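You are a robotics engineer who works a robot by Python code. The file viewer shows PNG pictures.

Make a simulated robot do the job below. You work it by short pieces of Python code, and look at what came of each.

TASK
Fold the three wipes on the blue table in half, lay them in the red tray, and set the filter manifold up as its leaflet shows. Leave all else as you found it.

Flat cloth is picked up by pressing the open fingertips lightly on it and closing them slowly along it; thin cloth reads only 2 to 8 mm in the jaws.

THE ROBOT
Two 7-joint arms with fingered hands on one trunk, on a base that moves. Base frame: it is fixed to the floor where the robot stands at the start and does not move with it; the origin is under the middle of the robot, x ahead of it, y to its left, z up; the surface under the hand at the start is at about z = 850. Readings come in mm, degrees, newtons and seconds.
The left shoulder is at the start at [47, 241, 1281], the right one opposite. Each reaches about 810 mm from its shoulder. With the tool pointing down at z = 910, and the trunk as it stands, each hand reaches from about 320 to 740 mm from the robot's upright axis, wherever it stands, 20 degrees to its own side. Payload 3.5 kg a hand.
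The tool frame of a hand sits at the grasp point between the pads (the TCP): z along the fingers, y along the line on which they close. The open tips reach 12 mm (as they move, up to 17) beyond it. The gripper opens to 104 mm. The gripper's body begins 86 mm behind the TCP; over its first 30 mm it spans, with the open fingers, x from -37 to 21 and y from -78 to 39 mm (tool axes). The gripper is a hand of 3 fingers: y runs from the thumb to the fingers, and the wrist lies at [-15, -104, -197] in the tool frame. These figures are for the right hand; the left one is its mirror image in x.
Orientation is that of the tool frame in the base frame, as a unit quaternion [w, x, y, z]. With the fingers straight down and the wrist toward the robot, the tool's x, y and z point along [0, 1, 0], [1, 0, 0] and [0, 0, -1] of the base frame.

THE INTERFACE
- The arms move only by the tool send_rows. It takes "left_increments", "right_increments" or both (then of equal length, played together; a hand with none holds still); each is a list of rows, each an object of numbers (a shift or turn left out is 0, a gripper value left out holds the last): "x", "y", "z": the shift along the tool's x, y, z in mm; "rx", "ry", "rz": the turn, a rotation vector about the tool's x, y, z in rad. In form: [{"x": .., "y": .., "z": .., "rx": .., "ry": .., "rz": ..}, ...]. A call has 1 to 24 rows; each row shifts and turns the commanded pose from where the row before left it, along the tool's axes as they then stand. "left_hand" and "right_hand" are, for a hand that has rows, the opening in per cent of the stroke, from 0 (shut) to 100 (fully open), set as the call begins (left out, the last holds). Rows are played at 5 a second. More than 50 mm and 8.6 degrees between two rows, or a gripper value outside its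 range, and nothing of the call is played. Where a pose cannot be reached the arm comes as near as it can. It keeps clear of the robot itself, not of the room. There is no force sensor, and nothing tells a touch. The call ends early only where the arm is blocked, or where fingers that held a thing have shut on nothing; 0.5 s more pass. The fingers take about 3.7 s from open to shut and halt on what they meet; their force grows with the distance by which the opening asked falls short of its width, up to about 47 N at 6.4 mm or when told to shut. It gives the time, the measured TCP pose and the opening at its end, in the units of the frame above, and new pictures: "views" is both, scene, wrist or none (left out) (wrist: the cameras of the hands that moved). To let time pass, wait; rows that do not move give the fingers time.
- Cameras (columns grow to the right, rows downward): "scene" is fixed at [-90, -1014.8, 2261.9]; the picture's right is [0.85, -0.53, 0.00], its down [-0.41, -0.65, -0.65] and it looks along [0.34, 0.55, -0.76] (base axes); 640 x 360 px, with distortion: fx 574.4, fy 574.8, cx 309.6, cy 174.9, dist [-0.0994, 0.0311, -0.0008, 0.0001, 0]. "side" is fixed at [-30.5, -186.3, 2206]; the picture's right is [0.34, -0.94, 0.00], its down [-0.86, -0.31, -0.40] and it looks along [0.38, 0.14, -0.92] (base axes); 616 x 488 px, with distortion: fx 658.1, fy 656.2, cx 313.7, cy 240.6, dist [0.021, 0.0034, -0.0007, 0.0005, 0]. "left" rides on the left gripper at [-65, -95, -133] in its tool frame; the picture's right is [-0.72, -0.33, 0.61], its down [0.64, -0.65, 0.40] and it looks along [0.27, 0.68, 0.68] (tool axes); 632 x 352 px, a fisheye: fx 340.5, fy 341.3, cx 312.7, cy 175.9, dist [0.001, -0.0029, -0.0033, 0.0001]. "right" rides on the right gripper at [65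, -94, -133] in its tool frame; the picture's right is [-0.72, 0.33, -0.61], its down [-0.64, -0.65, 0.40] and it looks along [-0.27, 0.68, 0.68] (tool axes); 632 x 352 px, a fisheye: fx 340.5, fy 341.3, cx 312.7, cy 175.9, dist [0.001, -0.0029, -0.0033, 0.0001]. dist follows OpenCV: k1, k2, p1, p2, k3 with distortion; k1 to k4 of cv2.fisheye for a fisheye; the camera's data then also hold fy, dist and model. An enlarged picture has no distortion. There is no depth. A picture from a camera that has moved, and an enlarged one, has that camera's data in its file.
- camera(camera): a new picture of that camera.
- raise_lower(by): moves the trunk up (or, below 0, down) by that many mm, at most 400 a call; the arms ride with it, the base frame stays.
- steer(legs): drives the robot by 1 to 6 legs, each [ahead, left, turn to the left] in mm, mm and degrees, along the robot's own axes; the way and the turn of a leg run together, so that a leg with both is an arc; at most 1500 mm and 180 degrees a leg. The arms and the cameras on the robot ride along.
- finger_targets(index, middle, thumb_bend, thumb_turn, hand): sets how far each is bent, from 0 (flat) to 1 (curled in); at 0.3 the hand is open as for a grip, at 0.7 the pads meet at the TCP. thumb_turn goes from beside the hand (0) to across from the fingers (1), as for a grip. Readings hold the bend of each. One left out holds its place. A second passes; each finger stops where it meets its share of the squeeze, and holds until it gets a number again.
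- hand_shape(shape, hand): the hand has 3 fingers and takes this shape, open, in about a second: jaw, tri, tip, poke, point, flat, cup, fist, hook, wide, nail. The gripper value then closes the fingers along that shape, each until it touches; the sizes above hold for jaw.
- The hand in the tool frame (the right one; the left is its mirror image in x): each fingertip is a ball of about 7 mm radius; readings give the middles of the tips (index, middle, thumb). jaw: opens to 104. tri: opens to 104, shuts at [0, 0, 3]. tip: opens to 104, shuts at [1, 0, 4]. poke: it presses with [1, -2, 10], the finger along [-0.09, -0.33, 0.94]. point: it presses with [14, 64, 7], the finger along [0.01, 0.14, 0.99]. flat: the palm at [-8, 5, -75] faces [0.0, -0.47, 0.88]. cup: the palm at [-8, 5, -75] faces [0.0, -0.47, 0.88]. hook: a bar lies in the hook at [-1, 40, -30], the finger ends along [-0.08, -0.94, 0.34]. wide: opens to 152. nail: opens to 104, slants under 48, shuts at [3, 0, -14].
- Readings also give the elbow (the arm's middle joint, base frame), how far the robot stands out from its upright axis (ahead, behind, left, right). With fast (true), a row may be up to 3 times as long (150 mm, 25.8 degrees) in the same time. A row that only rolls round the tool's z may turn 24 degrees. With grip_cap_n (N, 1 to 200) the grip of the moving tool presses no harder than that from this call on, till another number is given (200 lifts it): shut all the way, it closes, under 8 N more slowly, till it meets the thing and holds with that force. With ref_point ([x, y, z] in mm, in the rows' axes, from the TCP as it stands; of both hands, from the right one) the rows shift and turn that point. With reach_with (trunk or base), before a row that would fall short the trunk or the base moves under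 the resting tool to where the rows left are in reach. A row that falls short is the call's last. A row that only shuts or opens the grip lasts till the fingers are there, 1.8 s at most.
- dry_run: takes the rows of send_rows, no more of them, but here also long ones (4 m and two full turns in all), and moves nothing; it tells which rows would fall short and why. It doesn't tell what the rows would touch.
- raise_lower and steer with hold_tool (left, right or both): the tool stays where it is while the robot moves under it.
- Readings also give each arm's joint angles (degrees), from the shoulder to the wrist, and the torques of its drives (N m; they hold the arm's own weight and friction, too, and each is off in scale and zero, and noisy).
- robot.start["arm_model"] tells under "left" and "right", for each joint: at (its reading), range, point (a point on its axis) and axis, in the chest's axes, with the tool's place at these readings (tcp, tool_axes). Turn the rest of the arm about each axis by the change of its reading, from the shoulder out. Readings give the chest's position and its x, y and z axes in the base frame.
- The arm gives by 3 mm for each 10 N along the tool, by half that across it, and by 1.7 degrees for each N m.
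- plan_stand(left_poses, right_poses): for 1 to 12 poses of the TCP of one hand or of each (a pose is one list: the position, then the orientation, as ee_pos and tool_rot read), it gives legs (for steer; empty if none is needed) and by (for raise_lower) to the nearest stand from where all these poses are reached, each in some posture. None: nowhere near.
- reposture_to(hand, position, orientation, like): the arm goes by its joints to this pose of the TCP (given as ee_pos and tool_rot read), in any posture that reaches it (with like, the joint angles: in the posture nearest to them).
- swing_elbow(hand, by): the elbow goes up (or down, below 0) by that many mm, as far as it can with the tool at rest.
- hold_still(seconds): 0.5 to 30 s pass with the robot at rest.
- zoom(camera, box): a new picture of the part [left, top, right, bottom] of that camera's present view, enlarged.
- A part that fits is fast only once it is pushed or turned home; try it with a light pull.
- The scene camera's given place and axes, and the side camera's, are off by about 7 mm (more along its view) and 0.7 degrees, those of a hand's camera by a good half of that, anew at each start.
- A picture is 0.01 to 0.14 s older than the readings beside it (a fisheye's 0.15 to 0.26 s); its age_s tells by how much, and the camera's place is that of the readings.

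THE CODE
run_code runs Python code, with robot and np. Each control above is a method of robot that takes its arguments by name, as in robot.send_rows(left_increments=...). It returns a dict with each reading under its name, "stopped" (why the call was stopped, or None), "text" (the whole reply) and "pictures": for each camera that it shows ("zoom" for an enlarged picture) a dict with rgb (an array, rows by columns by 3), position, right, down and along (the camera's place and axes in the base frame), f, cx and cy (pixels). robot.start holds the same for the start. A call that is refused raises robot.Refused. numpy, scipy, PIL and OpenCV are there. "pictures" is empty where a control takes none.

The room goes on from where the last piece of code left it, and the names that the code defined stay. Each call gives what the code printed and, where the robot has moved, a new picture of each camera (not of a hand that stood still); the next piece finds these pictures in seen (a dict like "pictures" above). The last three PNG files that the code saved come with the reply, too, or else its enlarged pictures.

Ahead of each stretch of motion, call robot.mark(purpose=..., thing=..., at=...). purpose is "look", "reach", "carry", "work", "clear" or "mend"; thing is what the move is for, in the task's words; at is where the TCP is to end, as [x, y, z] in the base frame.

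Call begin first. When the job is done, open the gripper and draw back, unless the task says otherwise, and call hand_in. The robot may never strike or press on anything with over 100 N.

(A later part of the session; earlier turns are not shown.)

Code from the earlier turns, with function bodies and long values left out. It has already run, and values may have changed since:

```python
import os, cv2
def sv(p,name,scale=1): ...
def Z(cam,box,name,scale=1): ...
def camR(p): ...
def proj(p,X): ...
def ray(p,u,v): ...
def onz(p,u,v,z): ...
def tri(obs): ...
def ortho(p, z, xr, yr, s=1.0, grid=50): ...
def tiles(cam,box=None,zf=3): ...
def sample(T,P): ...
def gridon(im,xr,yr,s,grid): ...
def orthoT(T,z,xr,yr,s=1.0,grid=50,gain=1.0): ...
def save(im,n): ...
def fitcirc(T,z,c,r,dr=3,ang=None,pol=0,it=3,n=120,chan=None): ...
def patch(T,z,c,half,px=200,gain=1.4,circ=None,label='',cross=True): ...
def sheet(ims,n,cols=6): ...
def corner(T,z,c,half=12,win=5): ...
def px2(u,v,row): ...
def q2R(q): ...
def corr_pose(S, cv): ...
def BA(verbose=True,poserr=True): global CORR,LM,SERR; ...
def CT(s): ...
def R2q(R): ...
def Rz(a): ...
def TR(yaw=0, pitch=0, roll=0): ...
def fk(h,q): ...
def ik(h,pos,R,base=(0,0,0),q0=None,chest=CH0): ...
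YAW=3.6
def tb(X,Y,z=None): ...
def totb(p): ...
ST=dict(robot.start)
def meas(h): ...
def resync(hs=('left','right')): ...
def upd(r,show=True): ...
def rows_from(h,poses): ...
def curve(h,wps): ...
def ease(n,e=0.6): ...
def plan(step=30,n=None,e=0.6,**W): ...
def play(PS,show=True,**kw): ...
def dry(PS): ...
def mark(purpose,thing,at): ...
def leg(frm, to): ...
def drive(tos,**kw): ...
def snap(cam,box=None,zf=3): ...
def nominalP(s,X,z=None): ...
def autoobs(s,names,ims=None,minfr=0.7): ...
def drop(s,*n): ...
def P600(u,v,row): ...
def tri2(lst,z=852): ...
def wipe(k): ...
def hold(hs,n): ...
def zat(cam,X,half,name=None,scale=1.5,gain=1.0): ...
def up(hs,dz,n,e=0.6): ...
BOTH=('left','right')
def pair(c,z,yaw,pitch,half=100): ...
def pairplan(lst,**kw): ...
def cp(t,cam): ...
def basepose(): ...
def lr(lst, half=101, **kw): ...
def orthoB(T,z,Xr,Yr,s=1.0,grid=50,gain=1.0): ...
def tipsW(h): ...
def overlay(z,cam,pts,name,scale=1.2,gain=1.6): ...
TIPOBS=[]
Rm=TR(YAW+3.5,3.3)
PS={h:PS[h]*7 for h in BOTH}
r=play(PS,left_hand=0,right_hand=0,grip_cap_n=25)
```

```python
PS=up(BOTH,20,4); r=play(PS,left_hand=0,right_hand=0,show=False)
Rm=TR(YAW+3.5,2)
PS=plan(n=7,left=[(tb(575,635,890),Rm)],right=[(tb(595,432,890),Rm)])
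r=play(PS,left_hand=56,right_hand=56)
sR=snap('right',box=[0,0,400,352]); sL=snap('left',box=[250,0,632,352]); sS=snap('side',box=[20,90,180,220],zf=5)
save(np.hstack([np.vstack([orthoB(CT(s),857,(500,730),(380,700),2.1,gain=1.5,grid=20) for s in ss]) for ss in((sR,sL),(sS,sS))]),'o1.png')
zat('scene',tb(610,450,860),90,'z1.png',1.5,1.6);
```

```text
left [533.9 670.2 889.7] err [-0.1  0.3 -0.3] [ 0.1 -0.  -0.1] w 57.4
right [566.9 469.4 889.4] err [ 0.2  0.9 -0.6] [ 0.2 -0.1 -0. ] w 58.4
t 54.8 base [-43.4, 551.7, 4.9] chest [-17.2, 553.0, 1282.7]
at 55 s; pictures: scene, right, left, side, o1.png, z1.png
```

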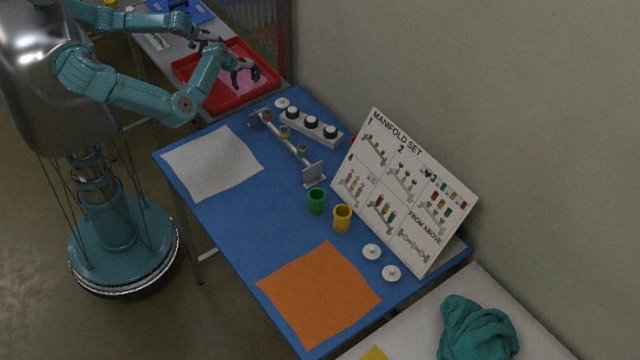

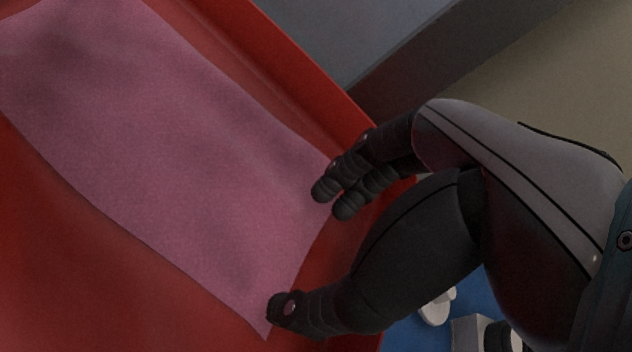

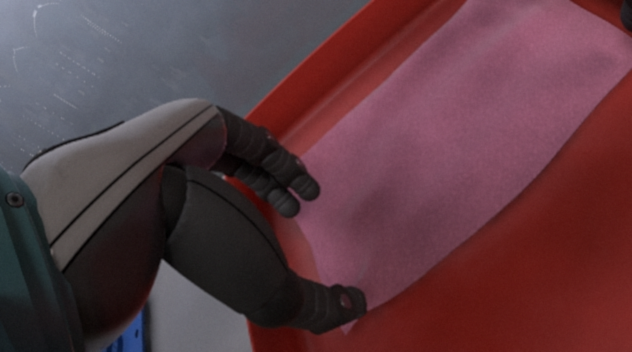

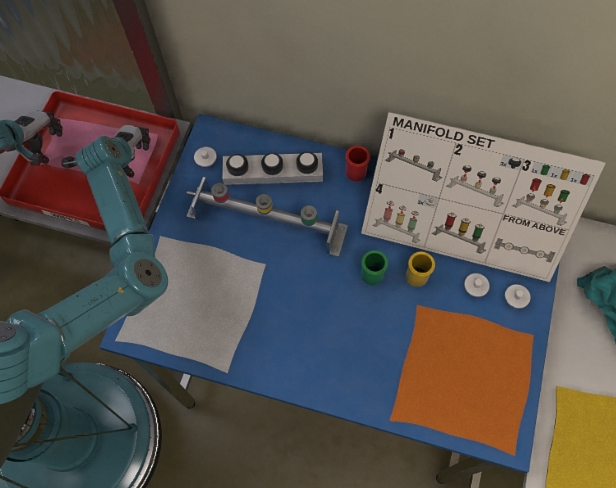

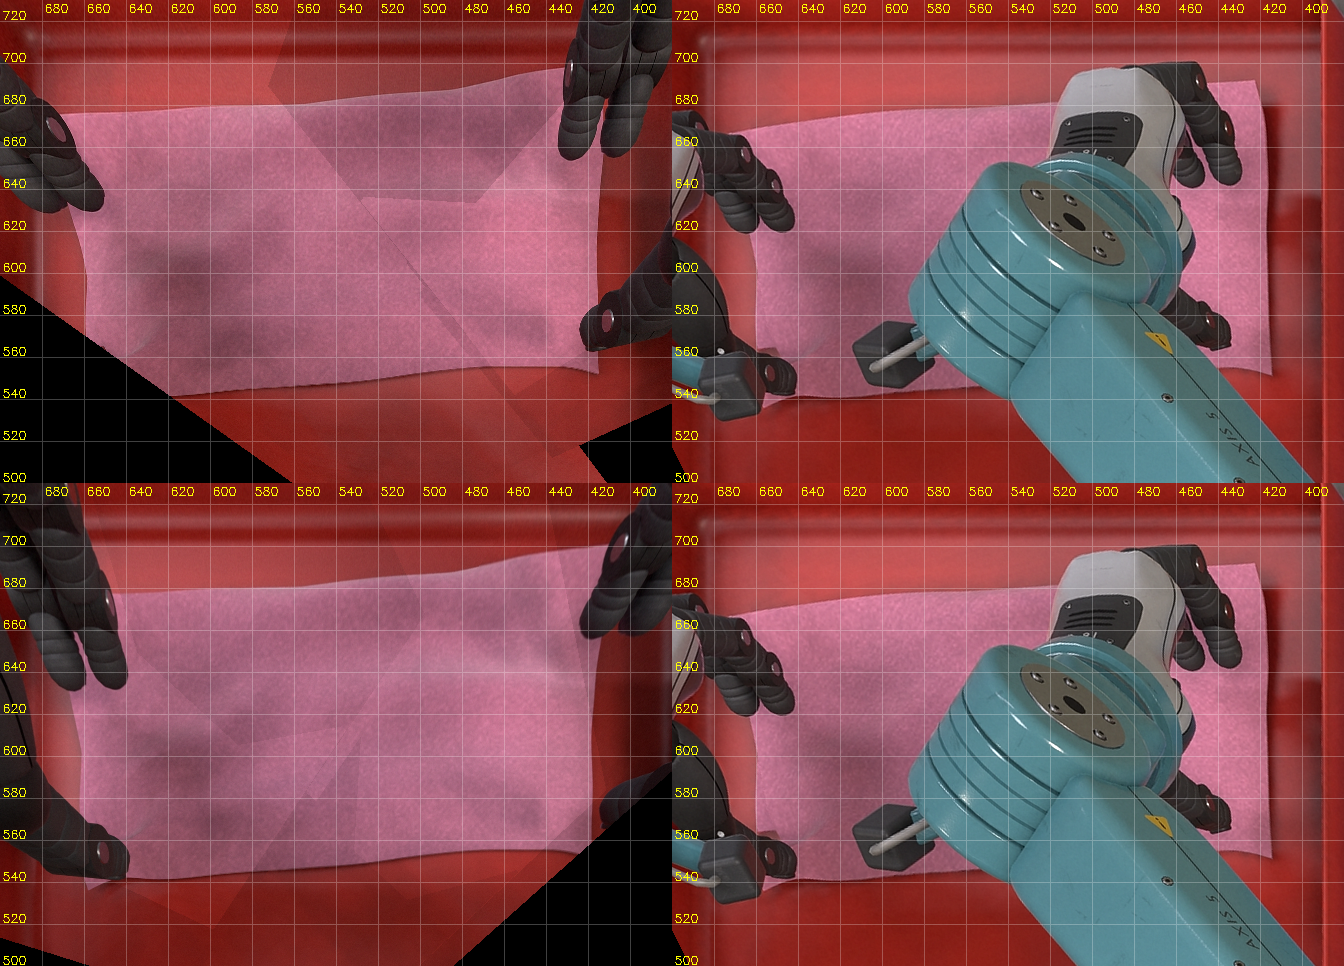

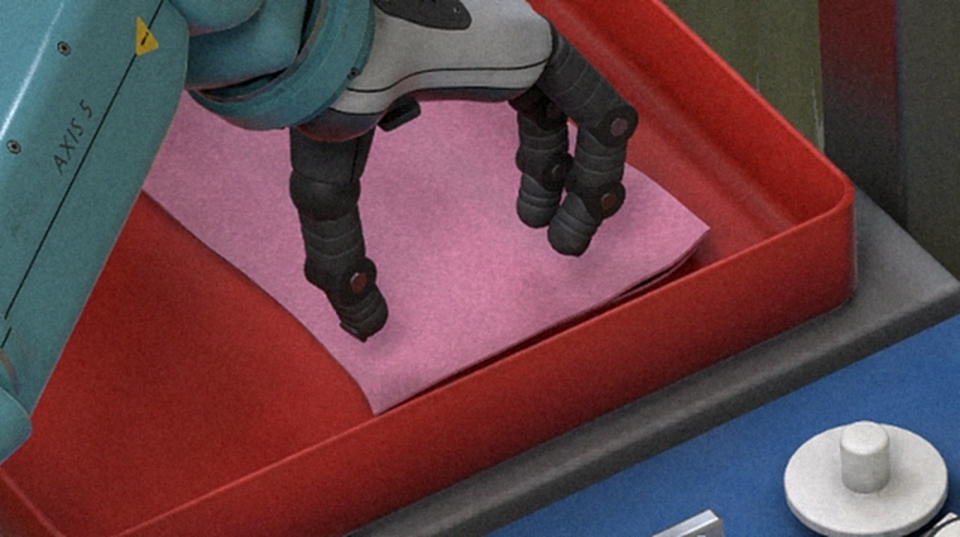

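```python
a=zat('left',tb(590,655,858),60,'z1.png',1.5,1.7); b=zat('side',tb(590,655,858),70,'z2.png',1.6,1.6); c_=zat('right',tb(600,650,858),70,'z3.png',1.5,1.9)
```

```text
at 55 s; pictures: z1.png, z2.png, z3.png
```

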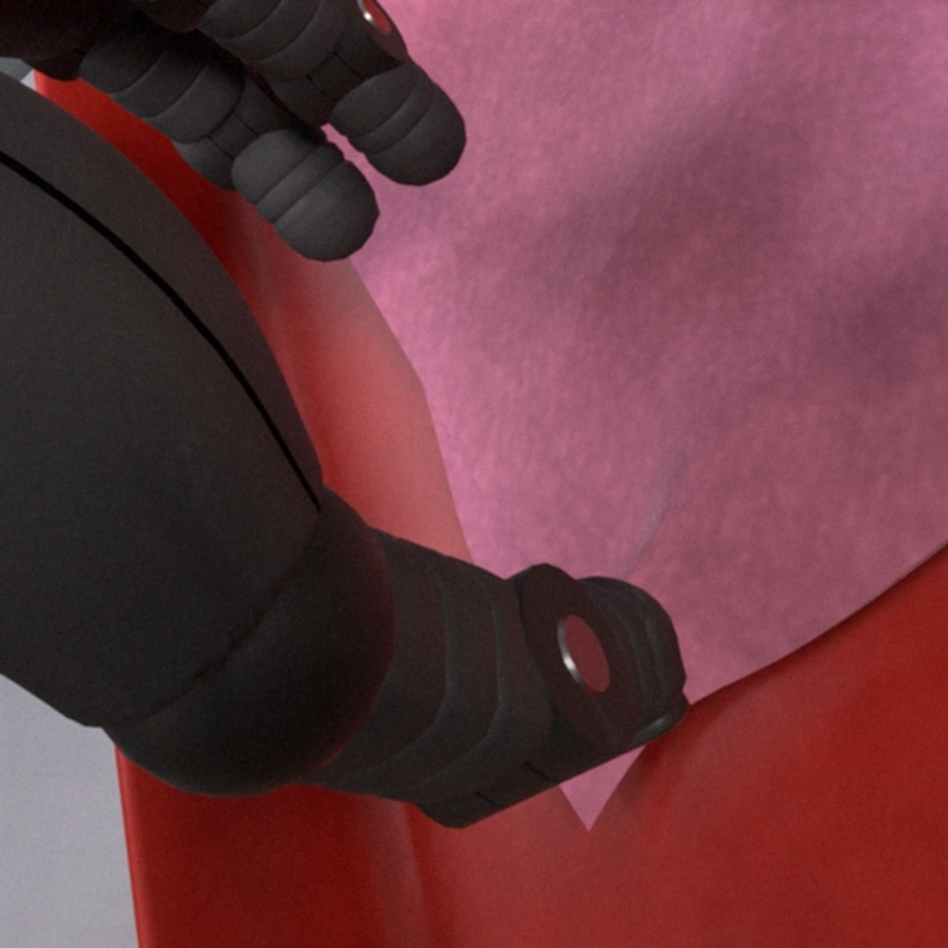

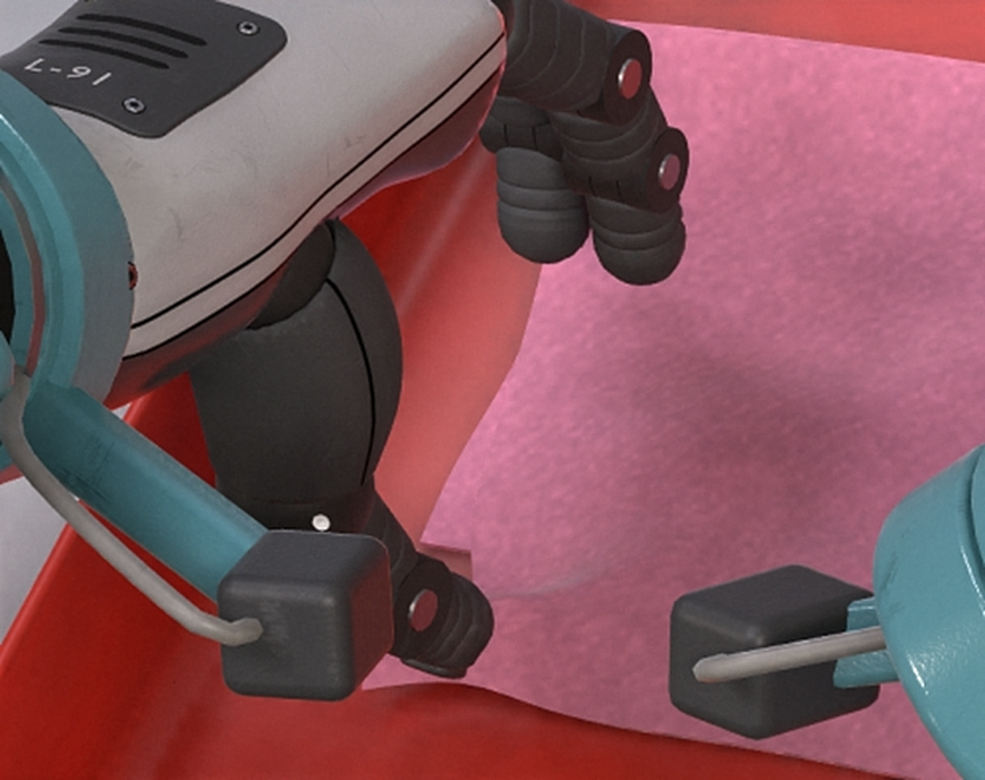

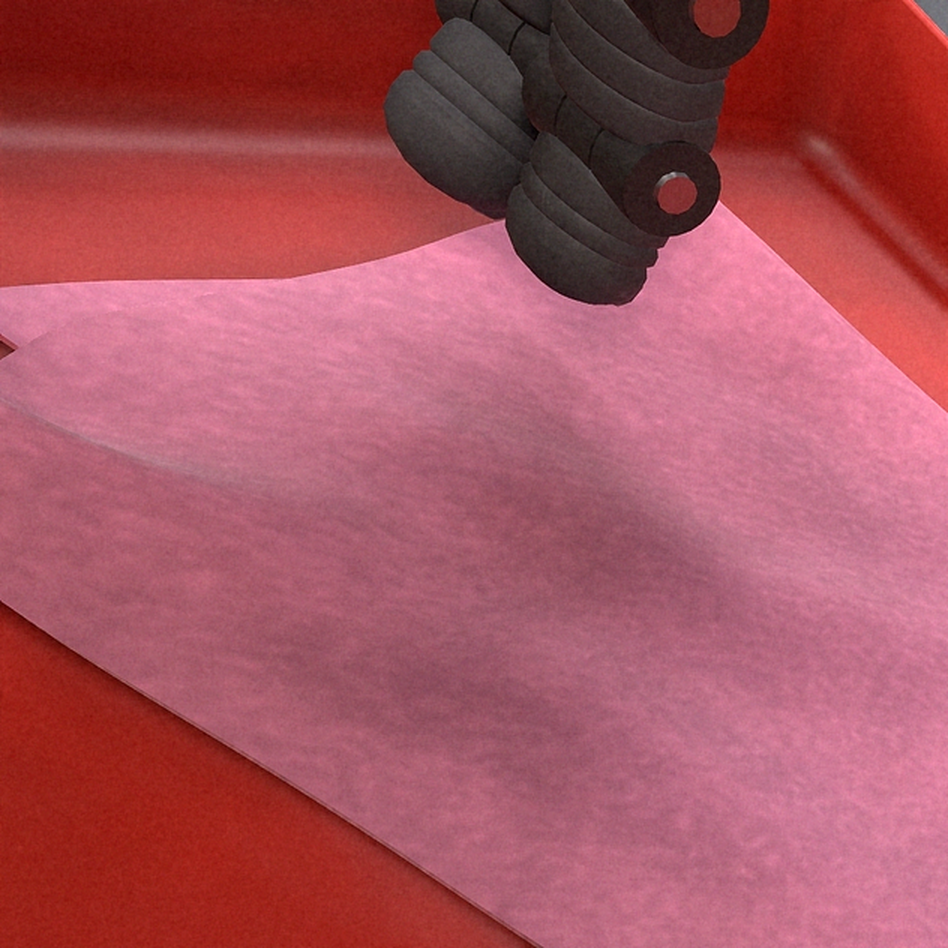

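```python
a2=zat('right',tb(600,418,858),60,'z1.png',1.5,1.8); b2=zat('side',tb(620,418,858),80,'z2.png',1.6,1.6); c2=zat('scene',tb(615,418,860),55,'z3.png',1.6,1.9)
```

```text
at 55 s; pictures: z1.png, z2.png, z3.png
```

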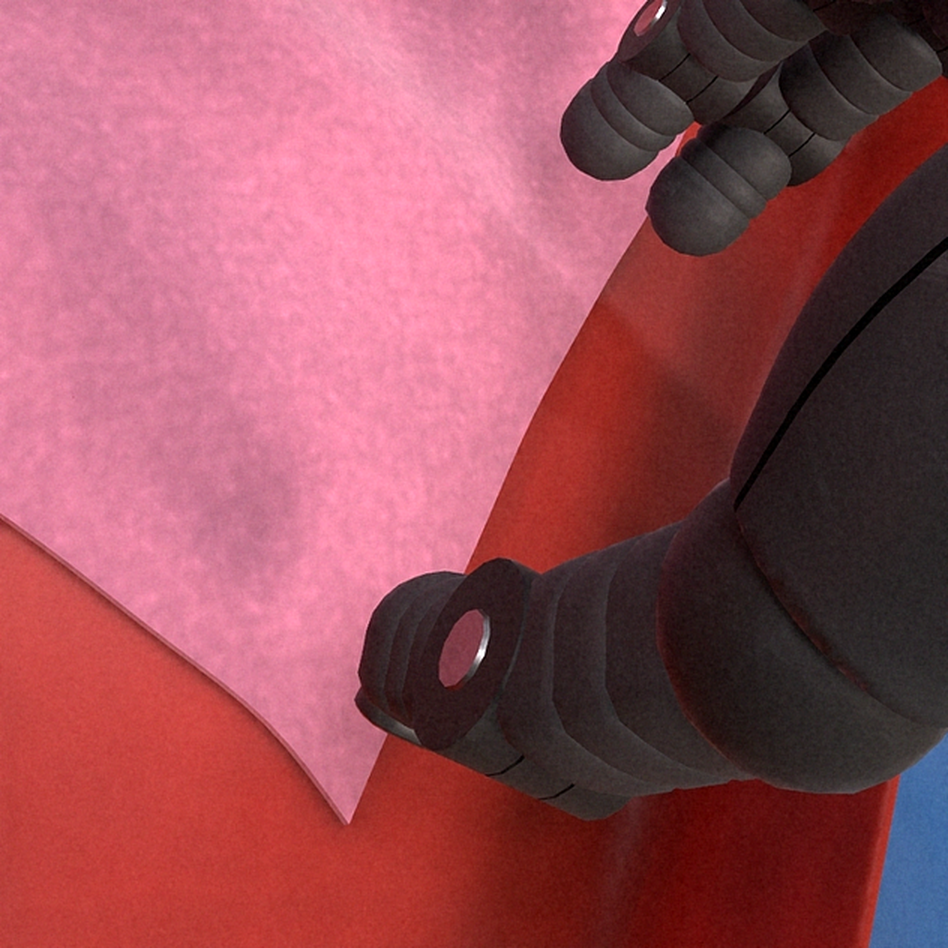

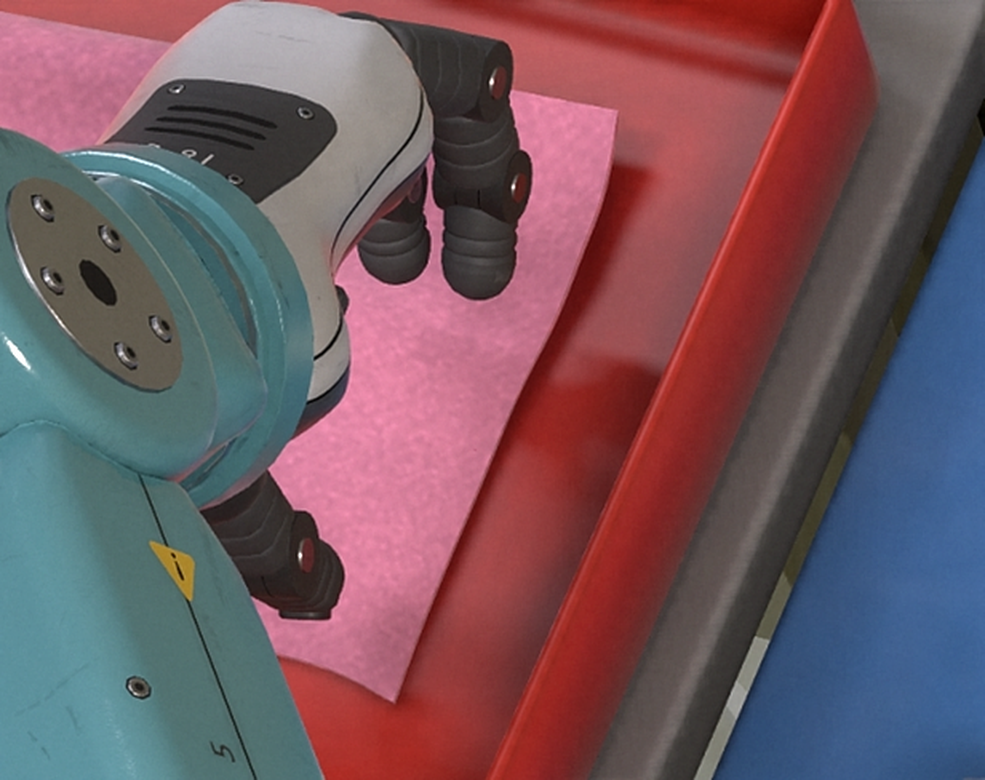

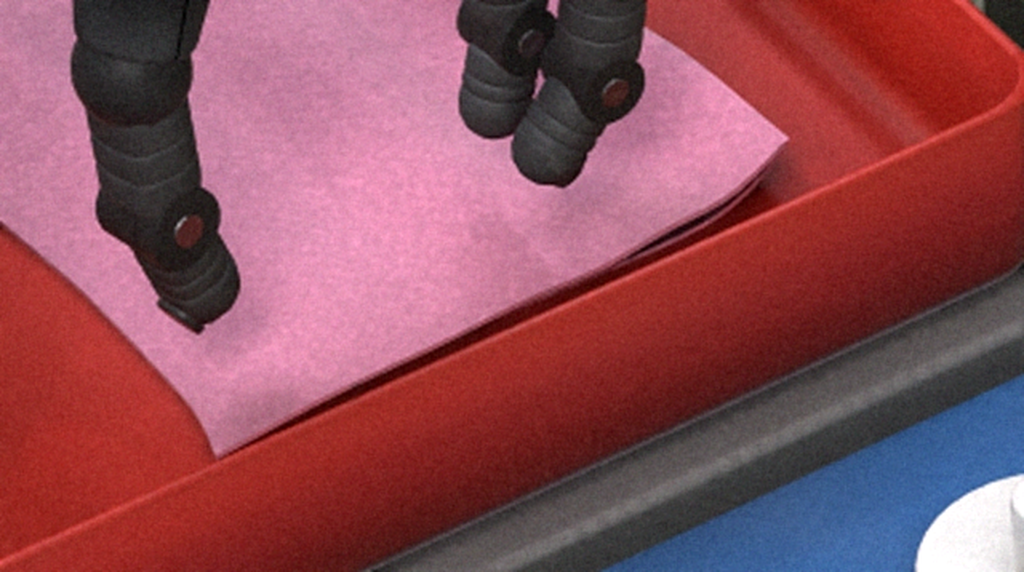

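```python
Rm=TR(YAW+3.5,1.8)
mark('mend','pink wipe',tb(597,441,866))
PS=plan(n=4,left=[(tb(582,635,866.3),Rm)],right=[(tb(597,441,866.0),Rm)])
r=play(PS)
for h in BOTH: print(r[h+'_fingertips'])
r=play(hold(BOTH,5),left_hand=28,right_hand=26)
for h in BOTH: print(r[h+'_fingertips'])
zat('left',meas('left')[0],60,'z1.png',1.2,1.7); zat('right',meas('right')[0],60,'z2.png',1.2,1.7); zat('scene',tb(600,430,865),65,'z3.png',1.5,1.8);
```

```text
left [541.1 669.5 867.6] err [ 0.1 -0.8  1.3] [-0.3 -0.  -0.1] w 57.8
right [568.7 477.8 867.1] err [0.6 0.2 1.1] [-0.2 -0.1 -0. ] w 58.4
t 55.9 base [-43.4, 551.7, 4.9] chest [-17.9, 552.9, 1282.8]
[[-6.3, 35.9, 4.2], [10.5, 36.5, 3.9], [-0.2, -38.2, 2.6]]
[[6.4, 36.7, 4.0], [-10.9, 36.3, 4.4], [-0.2, -37.1, 3.3]]
left [541.3 669.9 867.1] err [ 0.3 -0.4  0.8] [-0.2 -0.1 -0.1] w 14.2
right [568.7 478.1 866.5] err [0.6 0.5 0.5] [-0.2 -0.1 -0. ] w 12.5
t 58.2 base [-43.3, 551.7, 4.9] chest [-17.5, 553.0, 1282.7]
[[-6.4, 10.8, 3.3], [10.9, 12.9, 3.0], [-0.1, -14.1, 1.7]]
[[5.8, 10.2, 2.8], [-11.9, 12.0, 3.7], [-0.6, -14.0, 1.8]]
at 58 s; pictures: scene, right, left, side, z1.png, z2.png, z3.png
```

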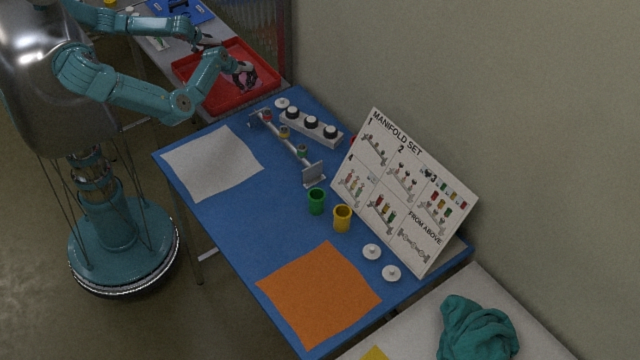

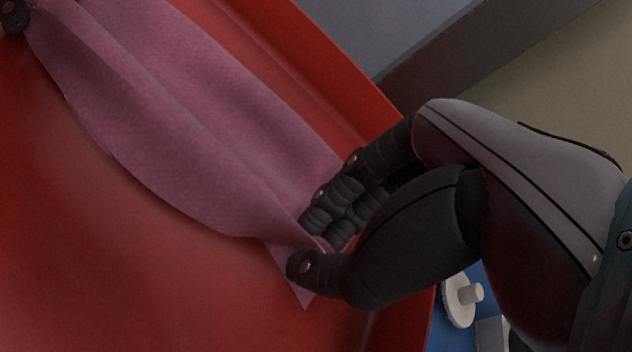

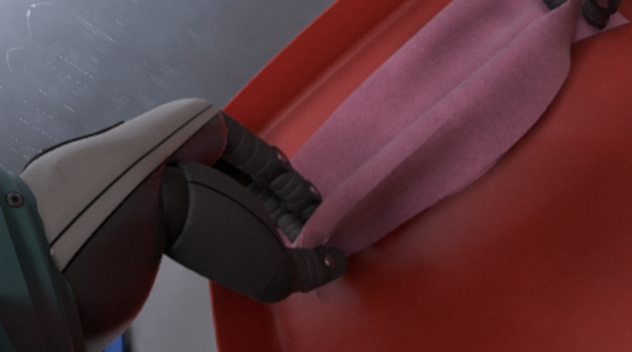

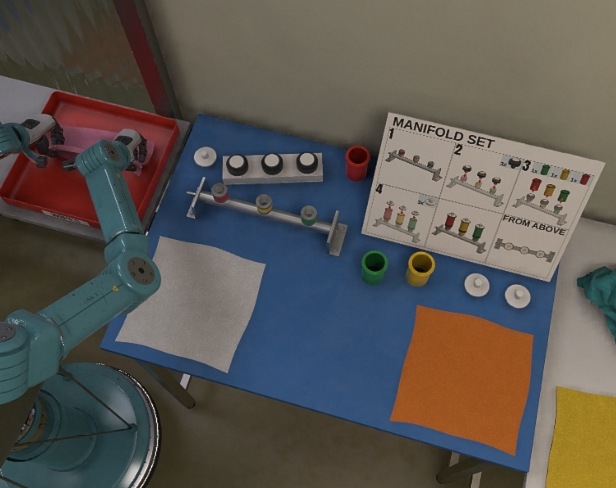

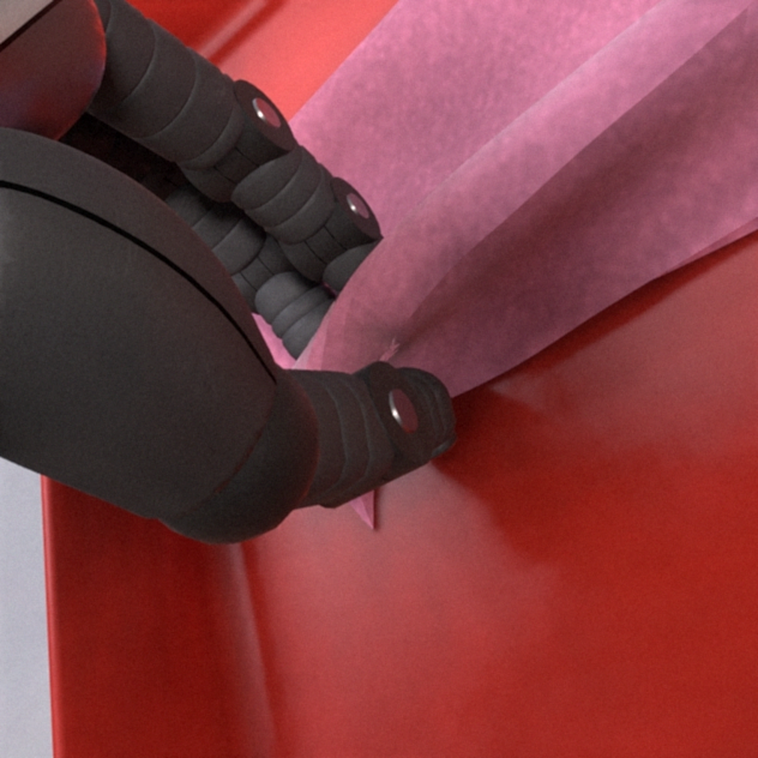

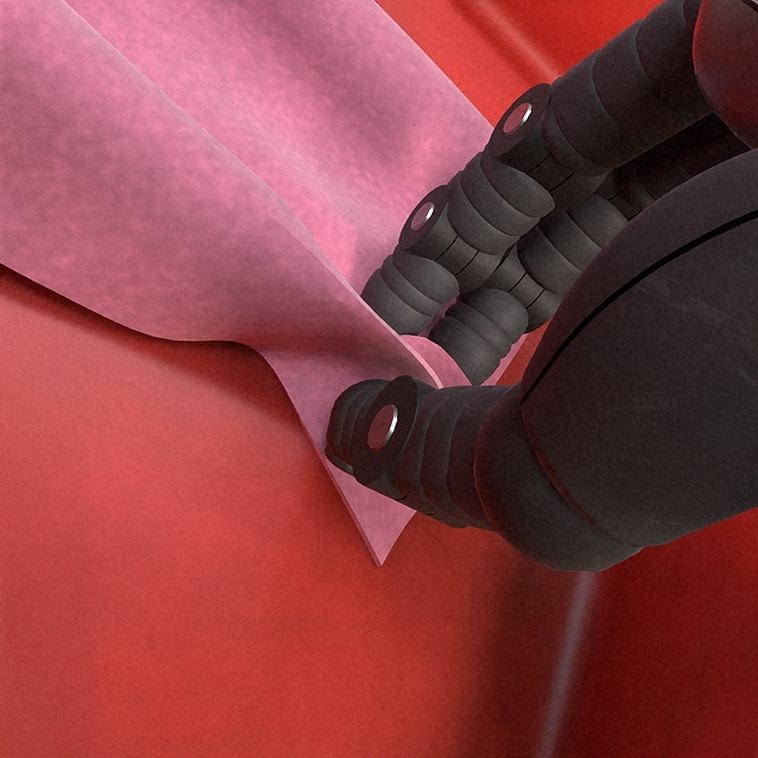

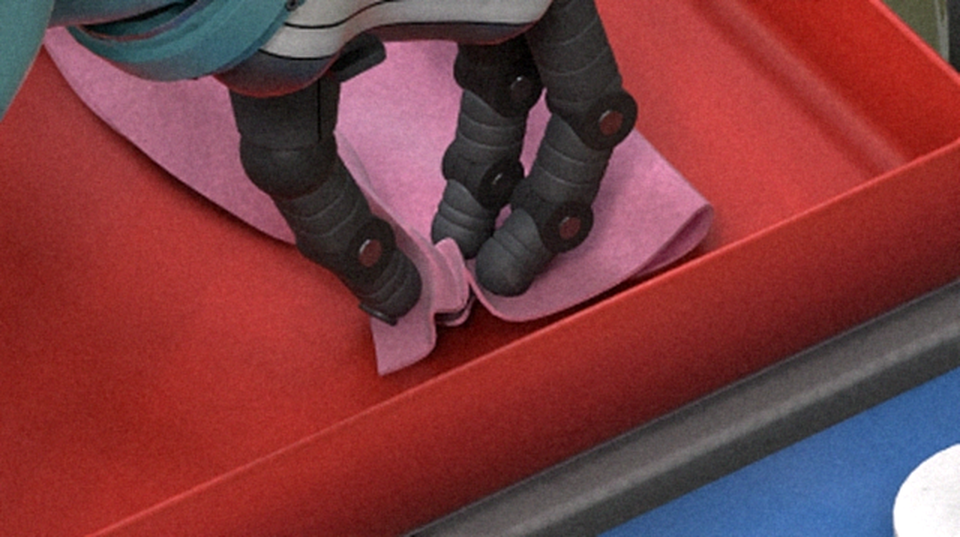

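```python
r=play(up(BOTH,6,2))
for h in BOTH: print(r[h+'_fingertips'])
zat('left',meas('left')[0],60,'z1.png',1.2,1.7); zat('right',meas('right')[0],60,'z2.png',1.2,1.7); zat('scene',tb(600,430,865),50,'z3.png',1.5,1.8);
```

```text
left [540.8 670.1 871.7] err [-0.2 -0.2 -0.6] [-0.2  0.1 -0. ] w 12.9
right [568.2 477.7 870.8] err [ 0.1  0.1 -1.2] [-0.2 -0.1 -0.1] w 13.2
t 59.0 base [-43.4, 551.7, 4.9] chest [-17.2, 553.0, 1282.6]
[[-6.4, 10.8, 3.3], [10.6, 13.3, 4.4], [-0.1, -14.1, 1.7]]
[[6.4, 10.9, 3.6], [-11.5, 10.8, 3.0], [-0.6, -14.0, 1.8]]
at 59 s; pictures: scene, right, left, side, z1.png, z2.png, z3.png
```

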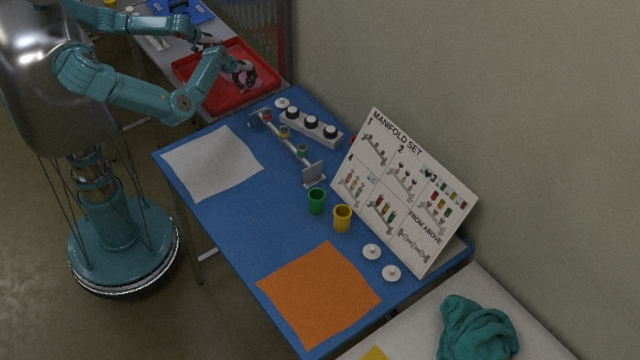

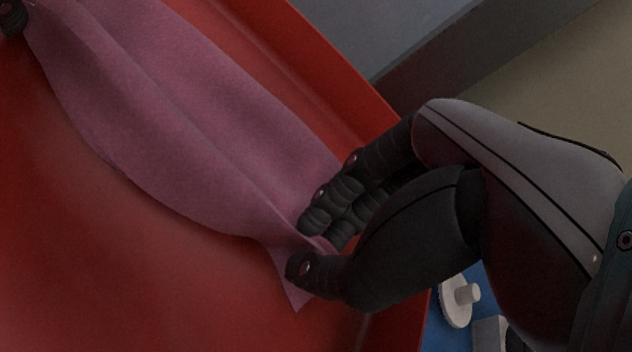

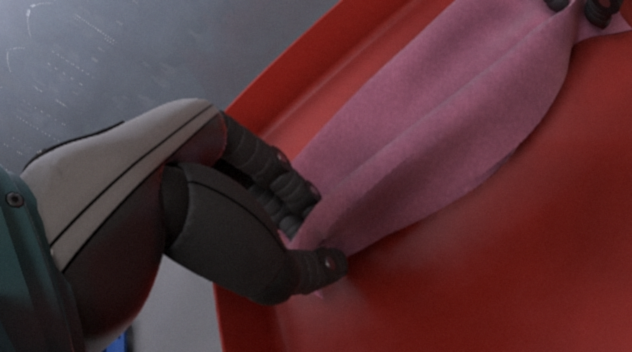

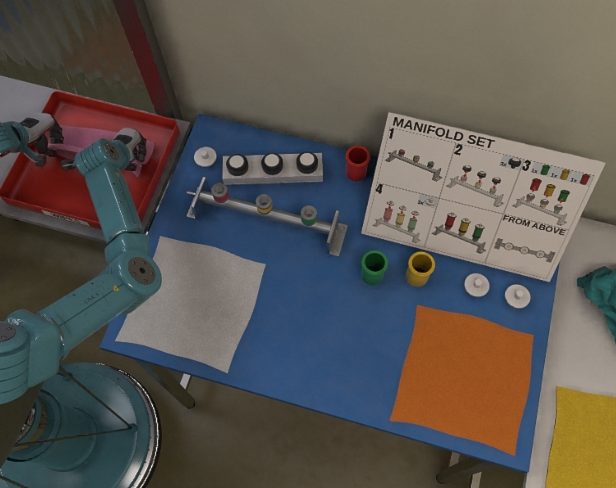

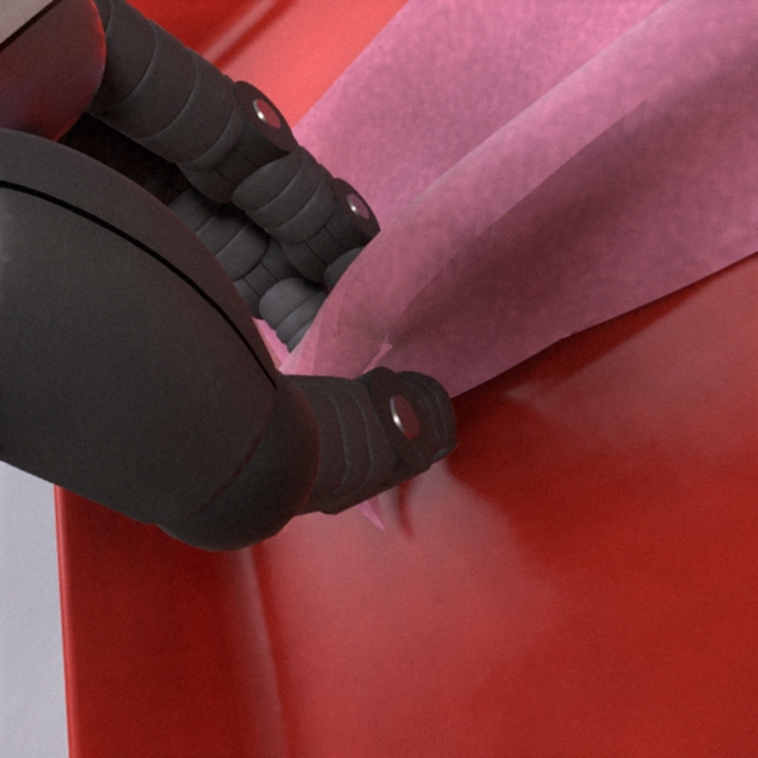

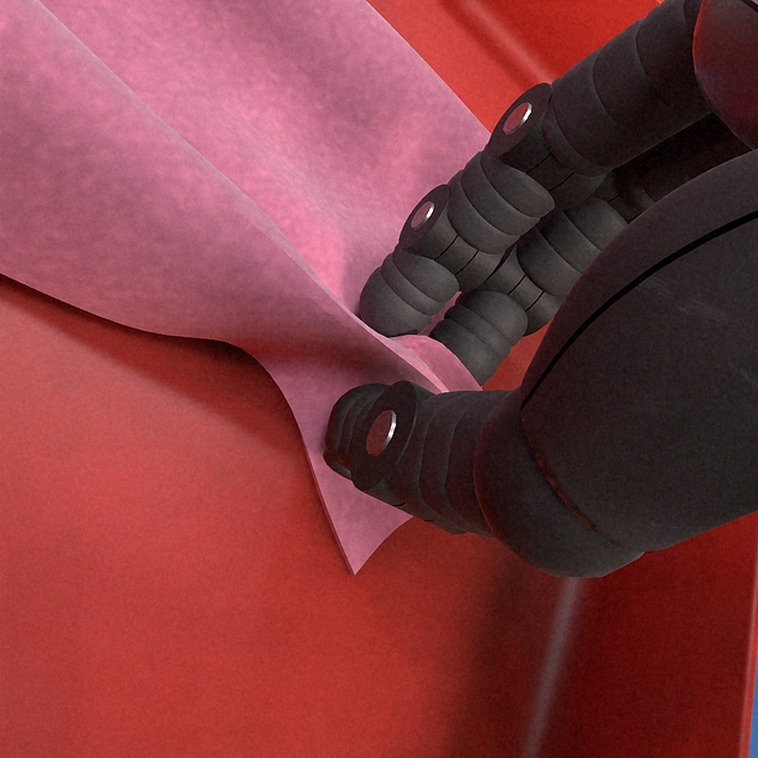

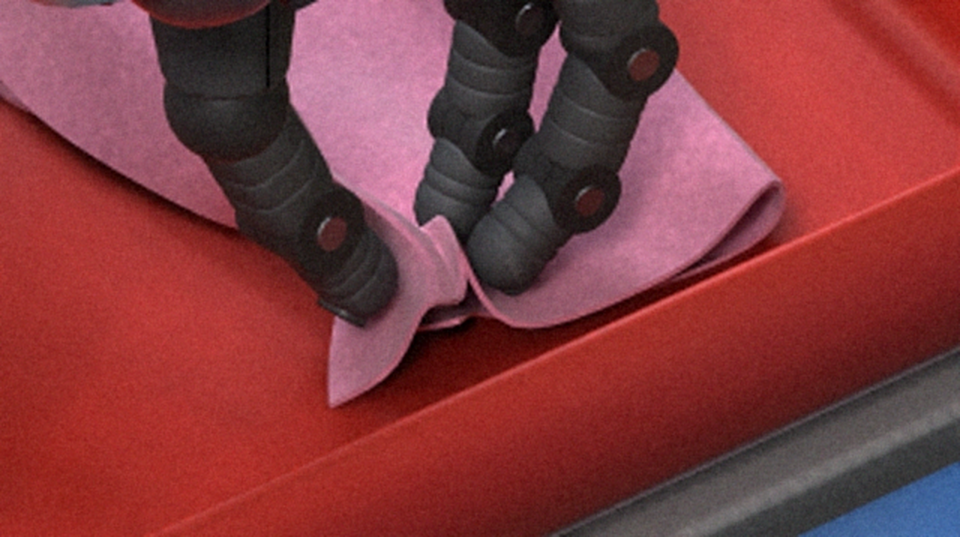

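```python
r=play(hold(BOTH,4),left_hand=0,right_hand=0,grip_cap_n=25)
for h in BOTH: print(r[h+'_fingertips'])
PS=plan(n=5,left=[(tb(580,637,905),TR(YAW+2,3))],right=[(tb(592,438,905),TR(YAW+2,3))])
r=play(PS)
zat('left',meas('left')[0]-[0,0,25],75,'z1.png',1.2,1.7); zat('right',meas('right')[0]-[0,0,25],75,'z2.png',1.2,1.7); zat('scene',tb(600,430,880),65,'z3.png',1.5,1.8);
```

```text
left [541.1 669.8 872.1] err [ 0.1 -0.5 -0.2] [-0.2 -0.1 -0.1] w 6.6
right [568.5 478.1 871.1] err [ 0.4  0.5 -0.9] [-0.2 -0.1 -0. ] w 4.0
t 60.5 base [-43.3, 551.7, 4.9] chest [-17.2, 553.0, 1282.7]
[[-4.0, 9.1, 3.1], [11.5, 8.0, 2.6], [-0.9, -7.4, 1.2]]
[[8.0, 7.0, 4.6], [-11.0, 6.9, 3.5], [1.9, -8.1, 2.6]]
left [538.8 672.2 905.1] err [-0.1  0.   0.1] [-0.1  0.3  0.2] w 5.3
right [563.9 474.8 904.3] err [ 0.6  0.5 -0.7] [-0.2  0.4  0.2] w 1.7
t 62.4 base [-43.3, 551.7, 4.9] chest [-17.0, 553.0, 1282.7]
at 62 s; pictures: scene, right, left, side, z1.png, z2.png, z3.png
```

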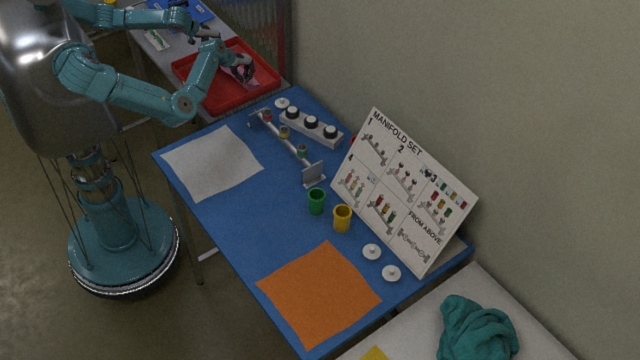

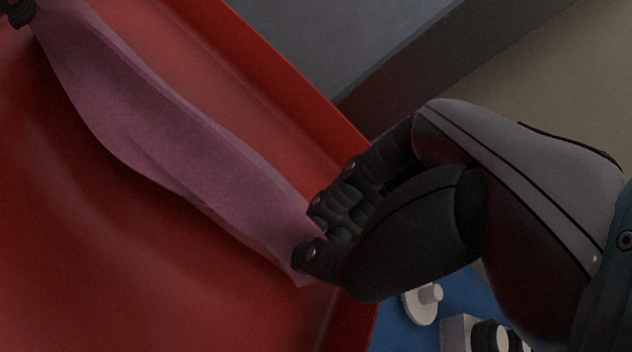

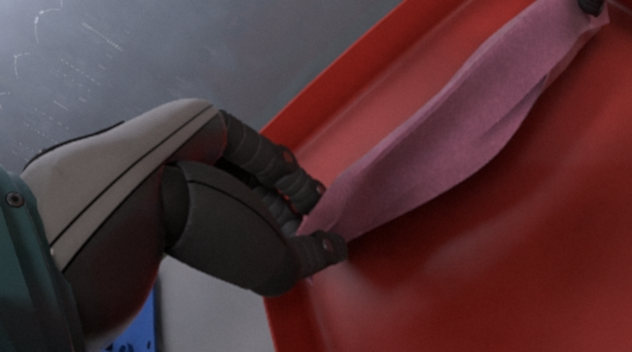

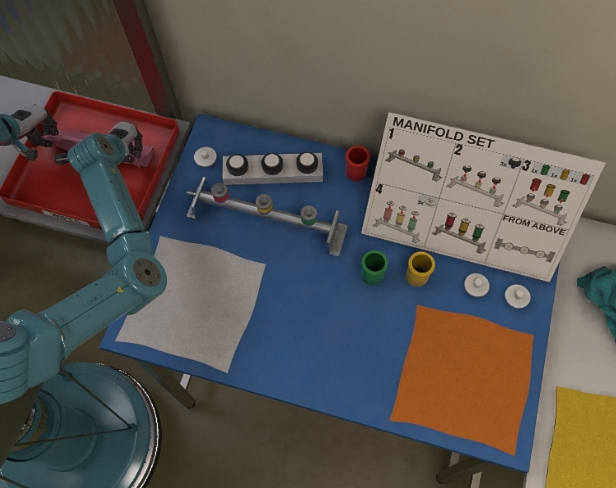

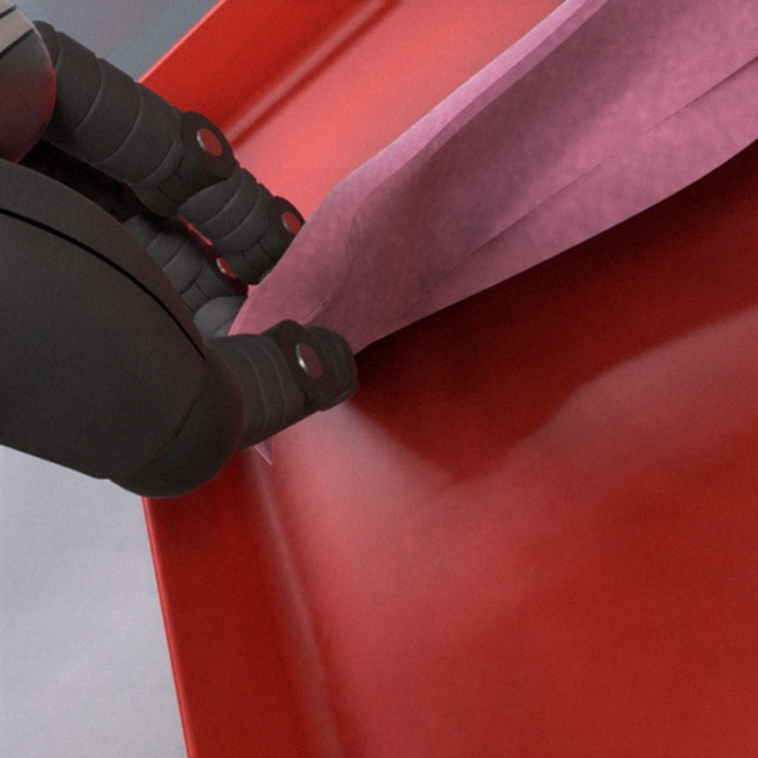

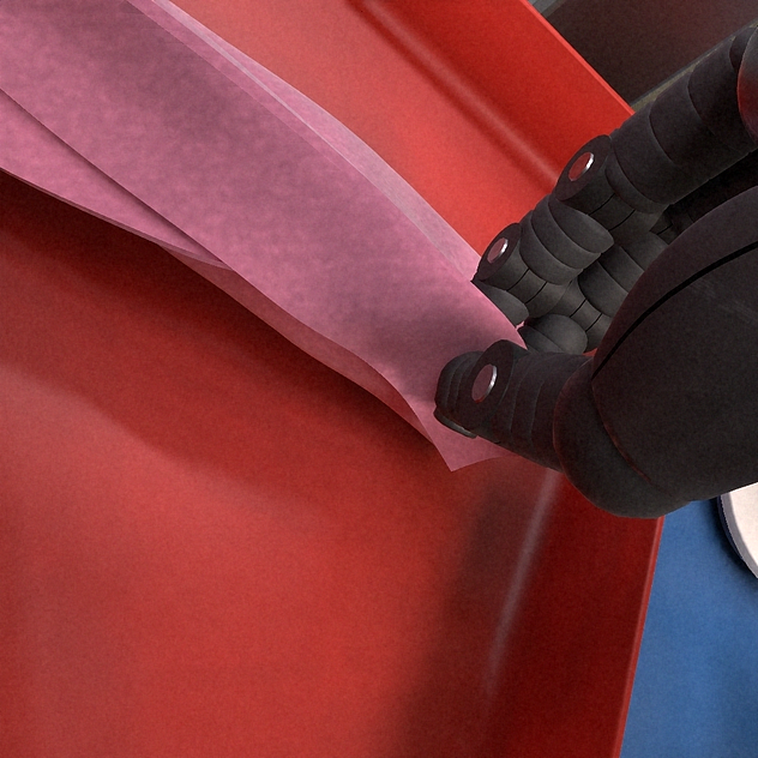

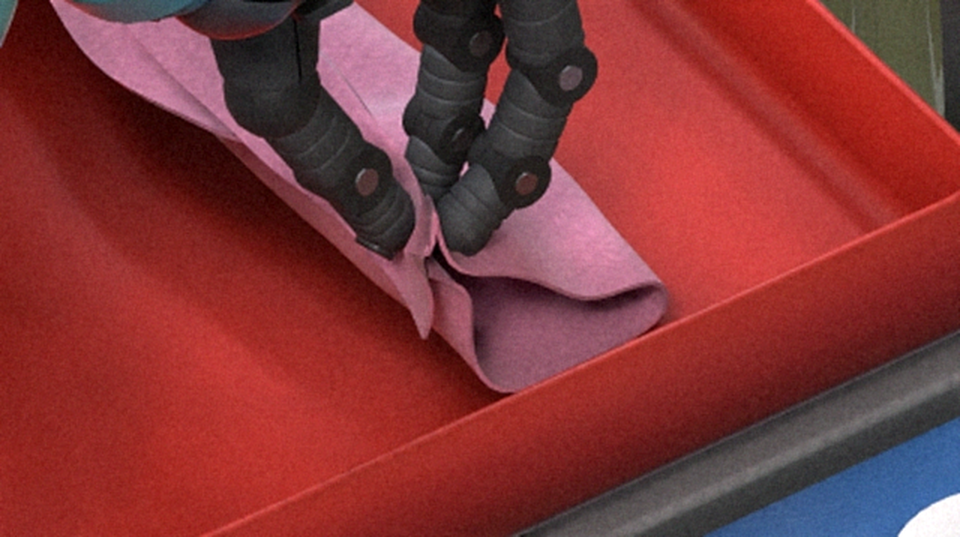

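```python
print(ST['left_fingertips'],ST['right_fingertips'])
zat('right',meas('left')[0]-[0,0,15],45,'z1.png',1.4,2.2); zat('left',meas('right')[0]-[0,0,15],45,'z2.png',1.4,2.0); zat('side',meas('right')[0]-[0,10,15],55,'z3.png',1.6,1.6);
```

```text
[[-9.7, 8.0, 3.8], [10.6, 7.8, 3.1], [-4.1, -7.3, 1.1]] [[5.3, 6.1, 3.9], [-10.9, 6.0, 3.4], [0.1, -8.2, 1.5]]
at 62 s; pictures: z1.png, z2.png, z3.png
```

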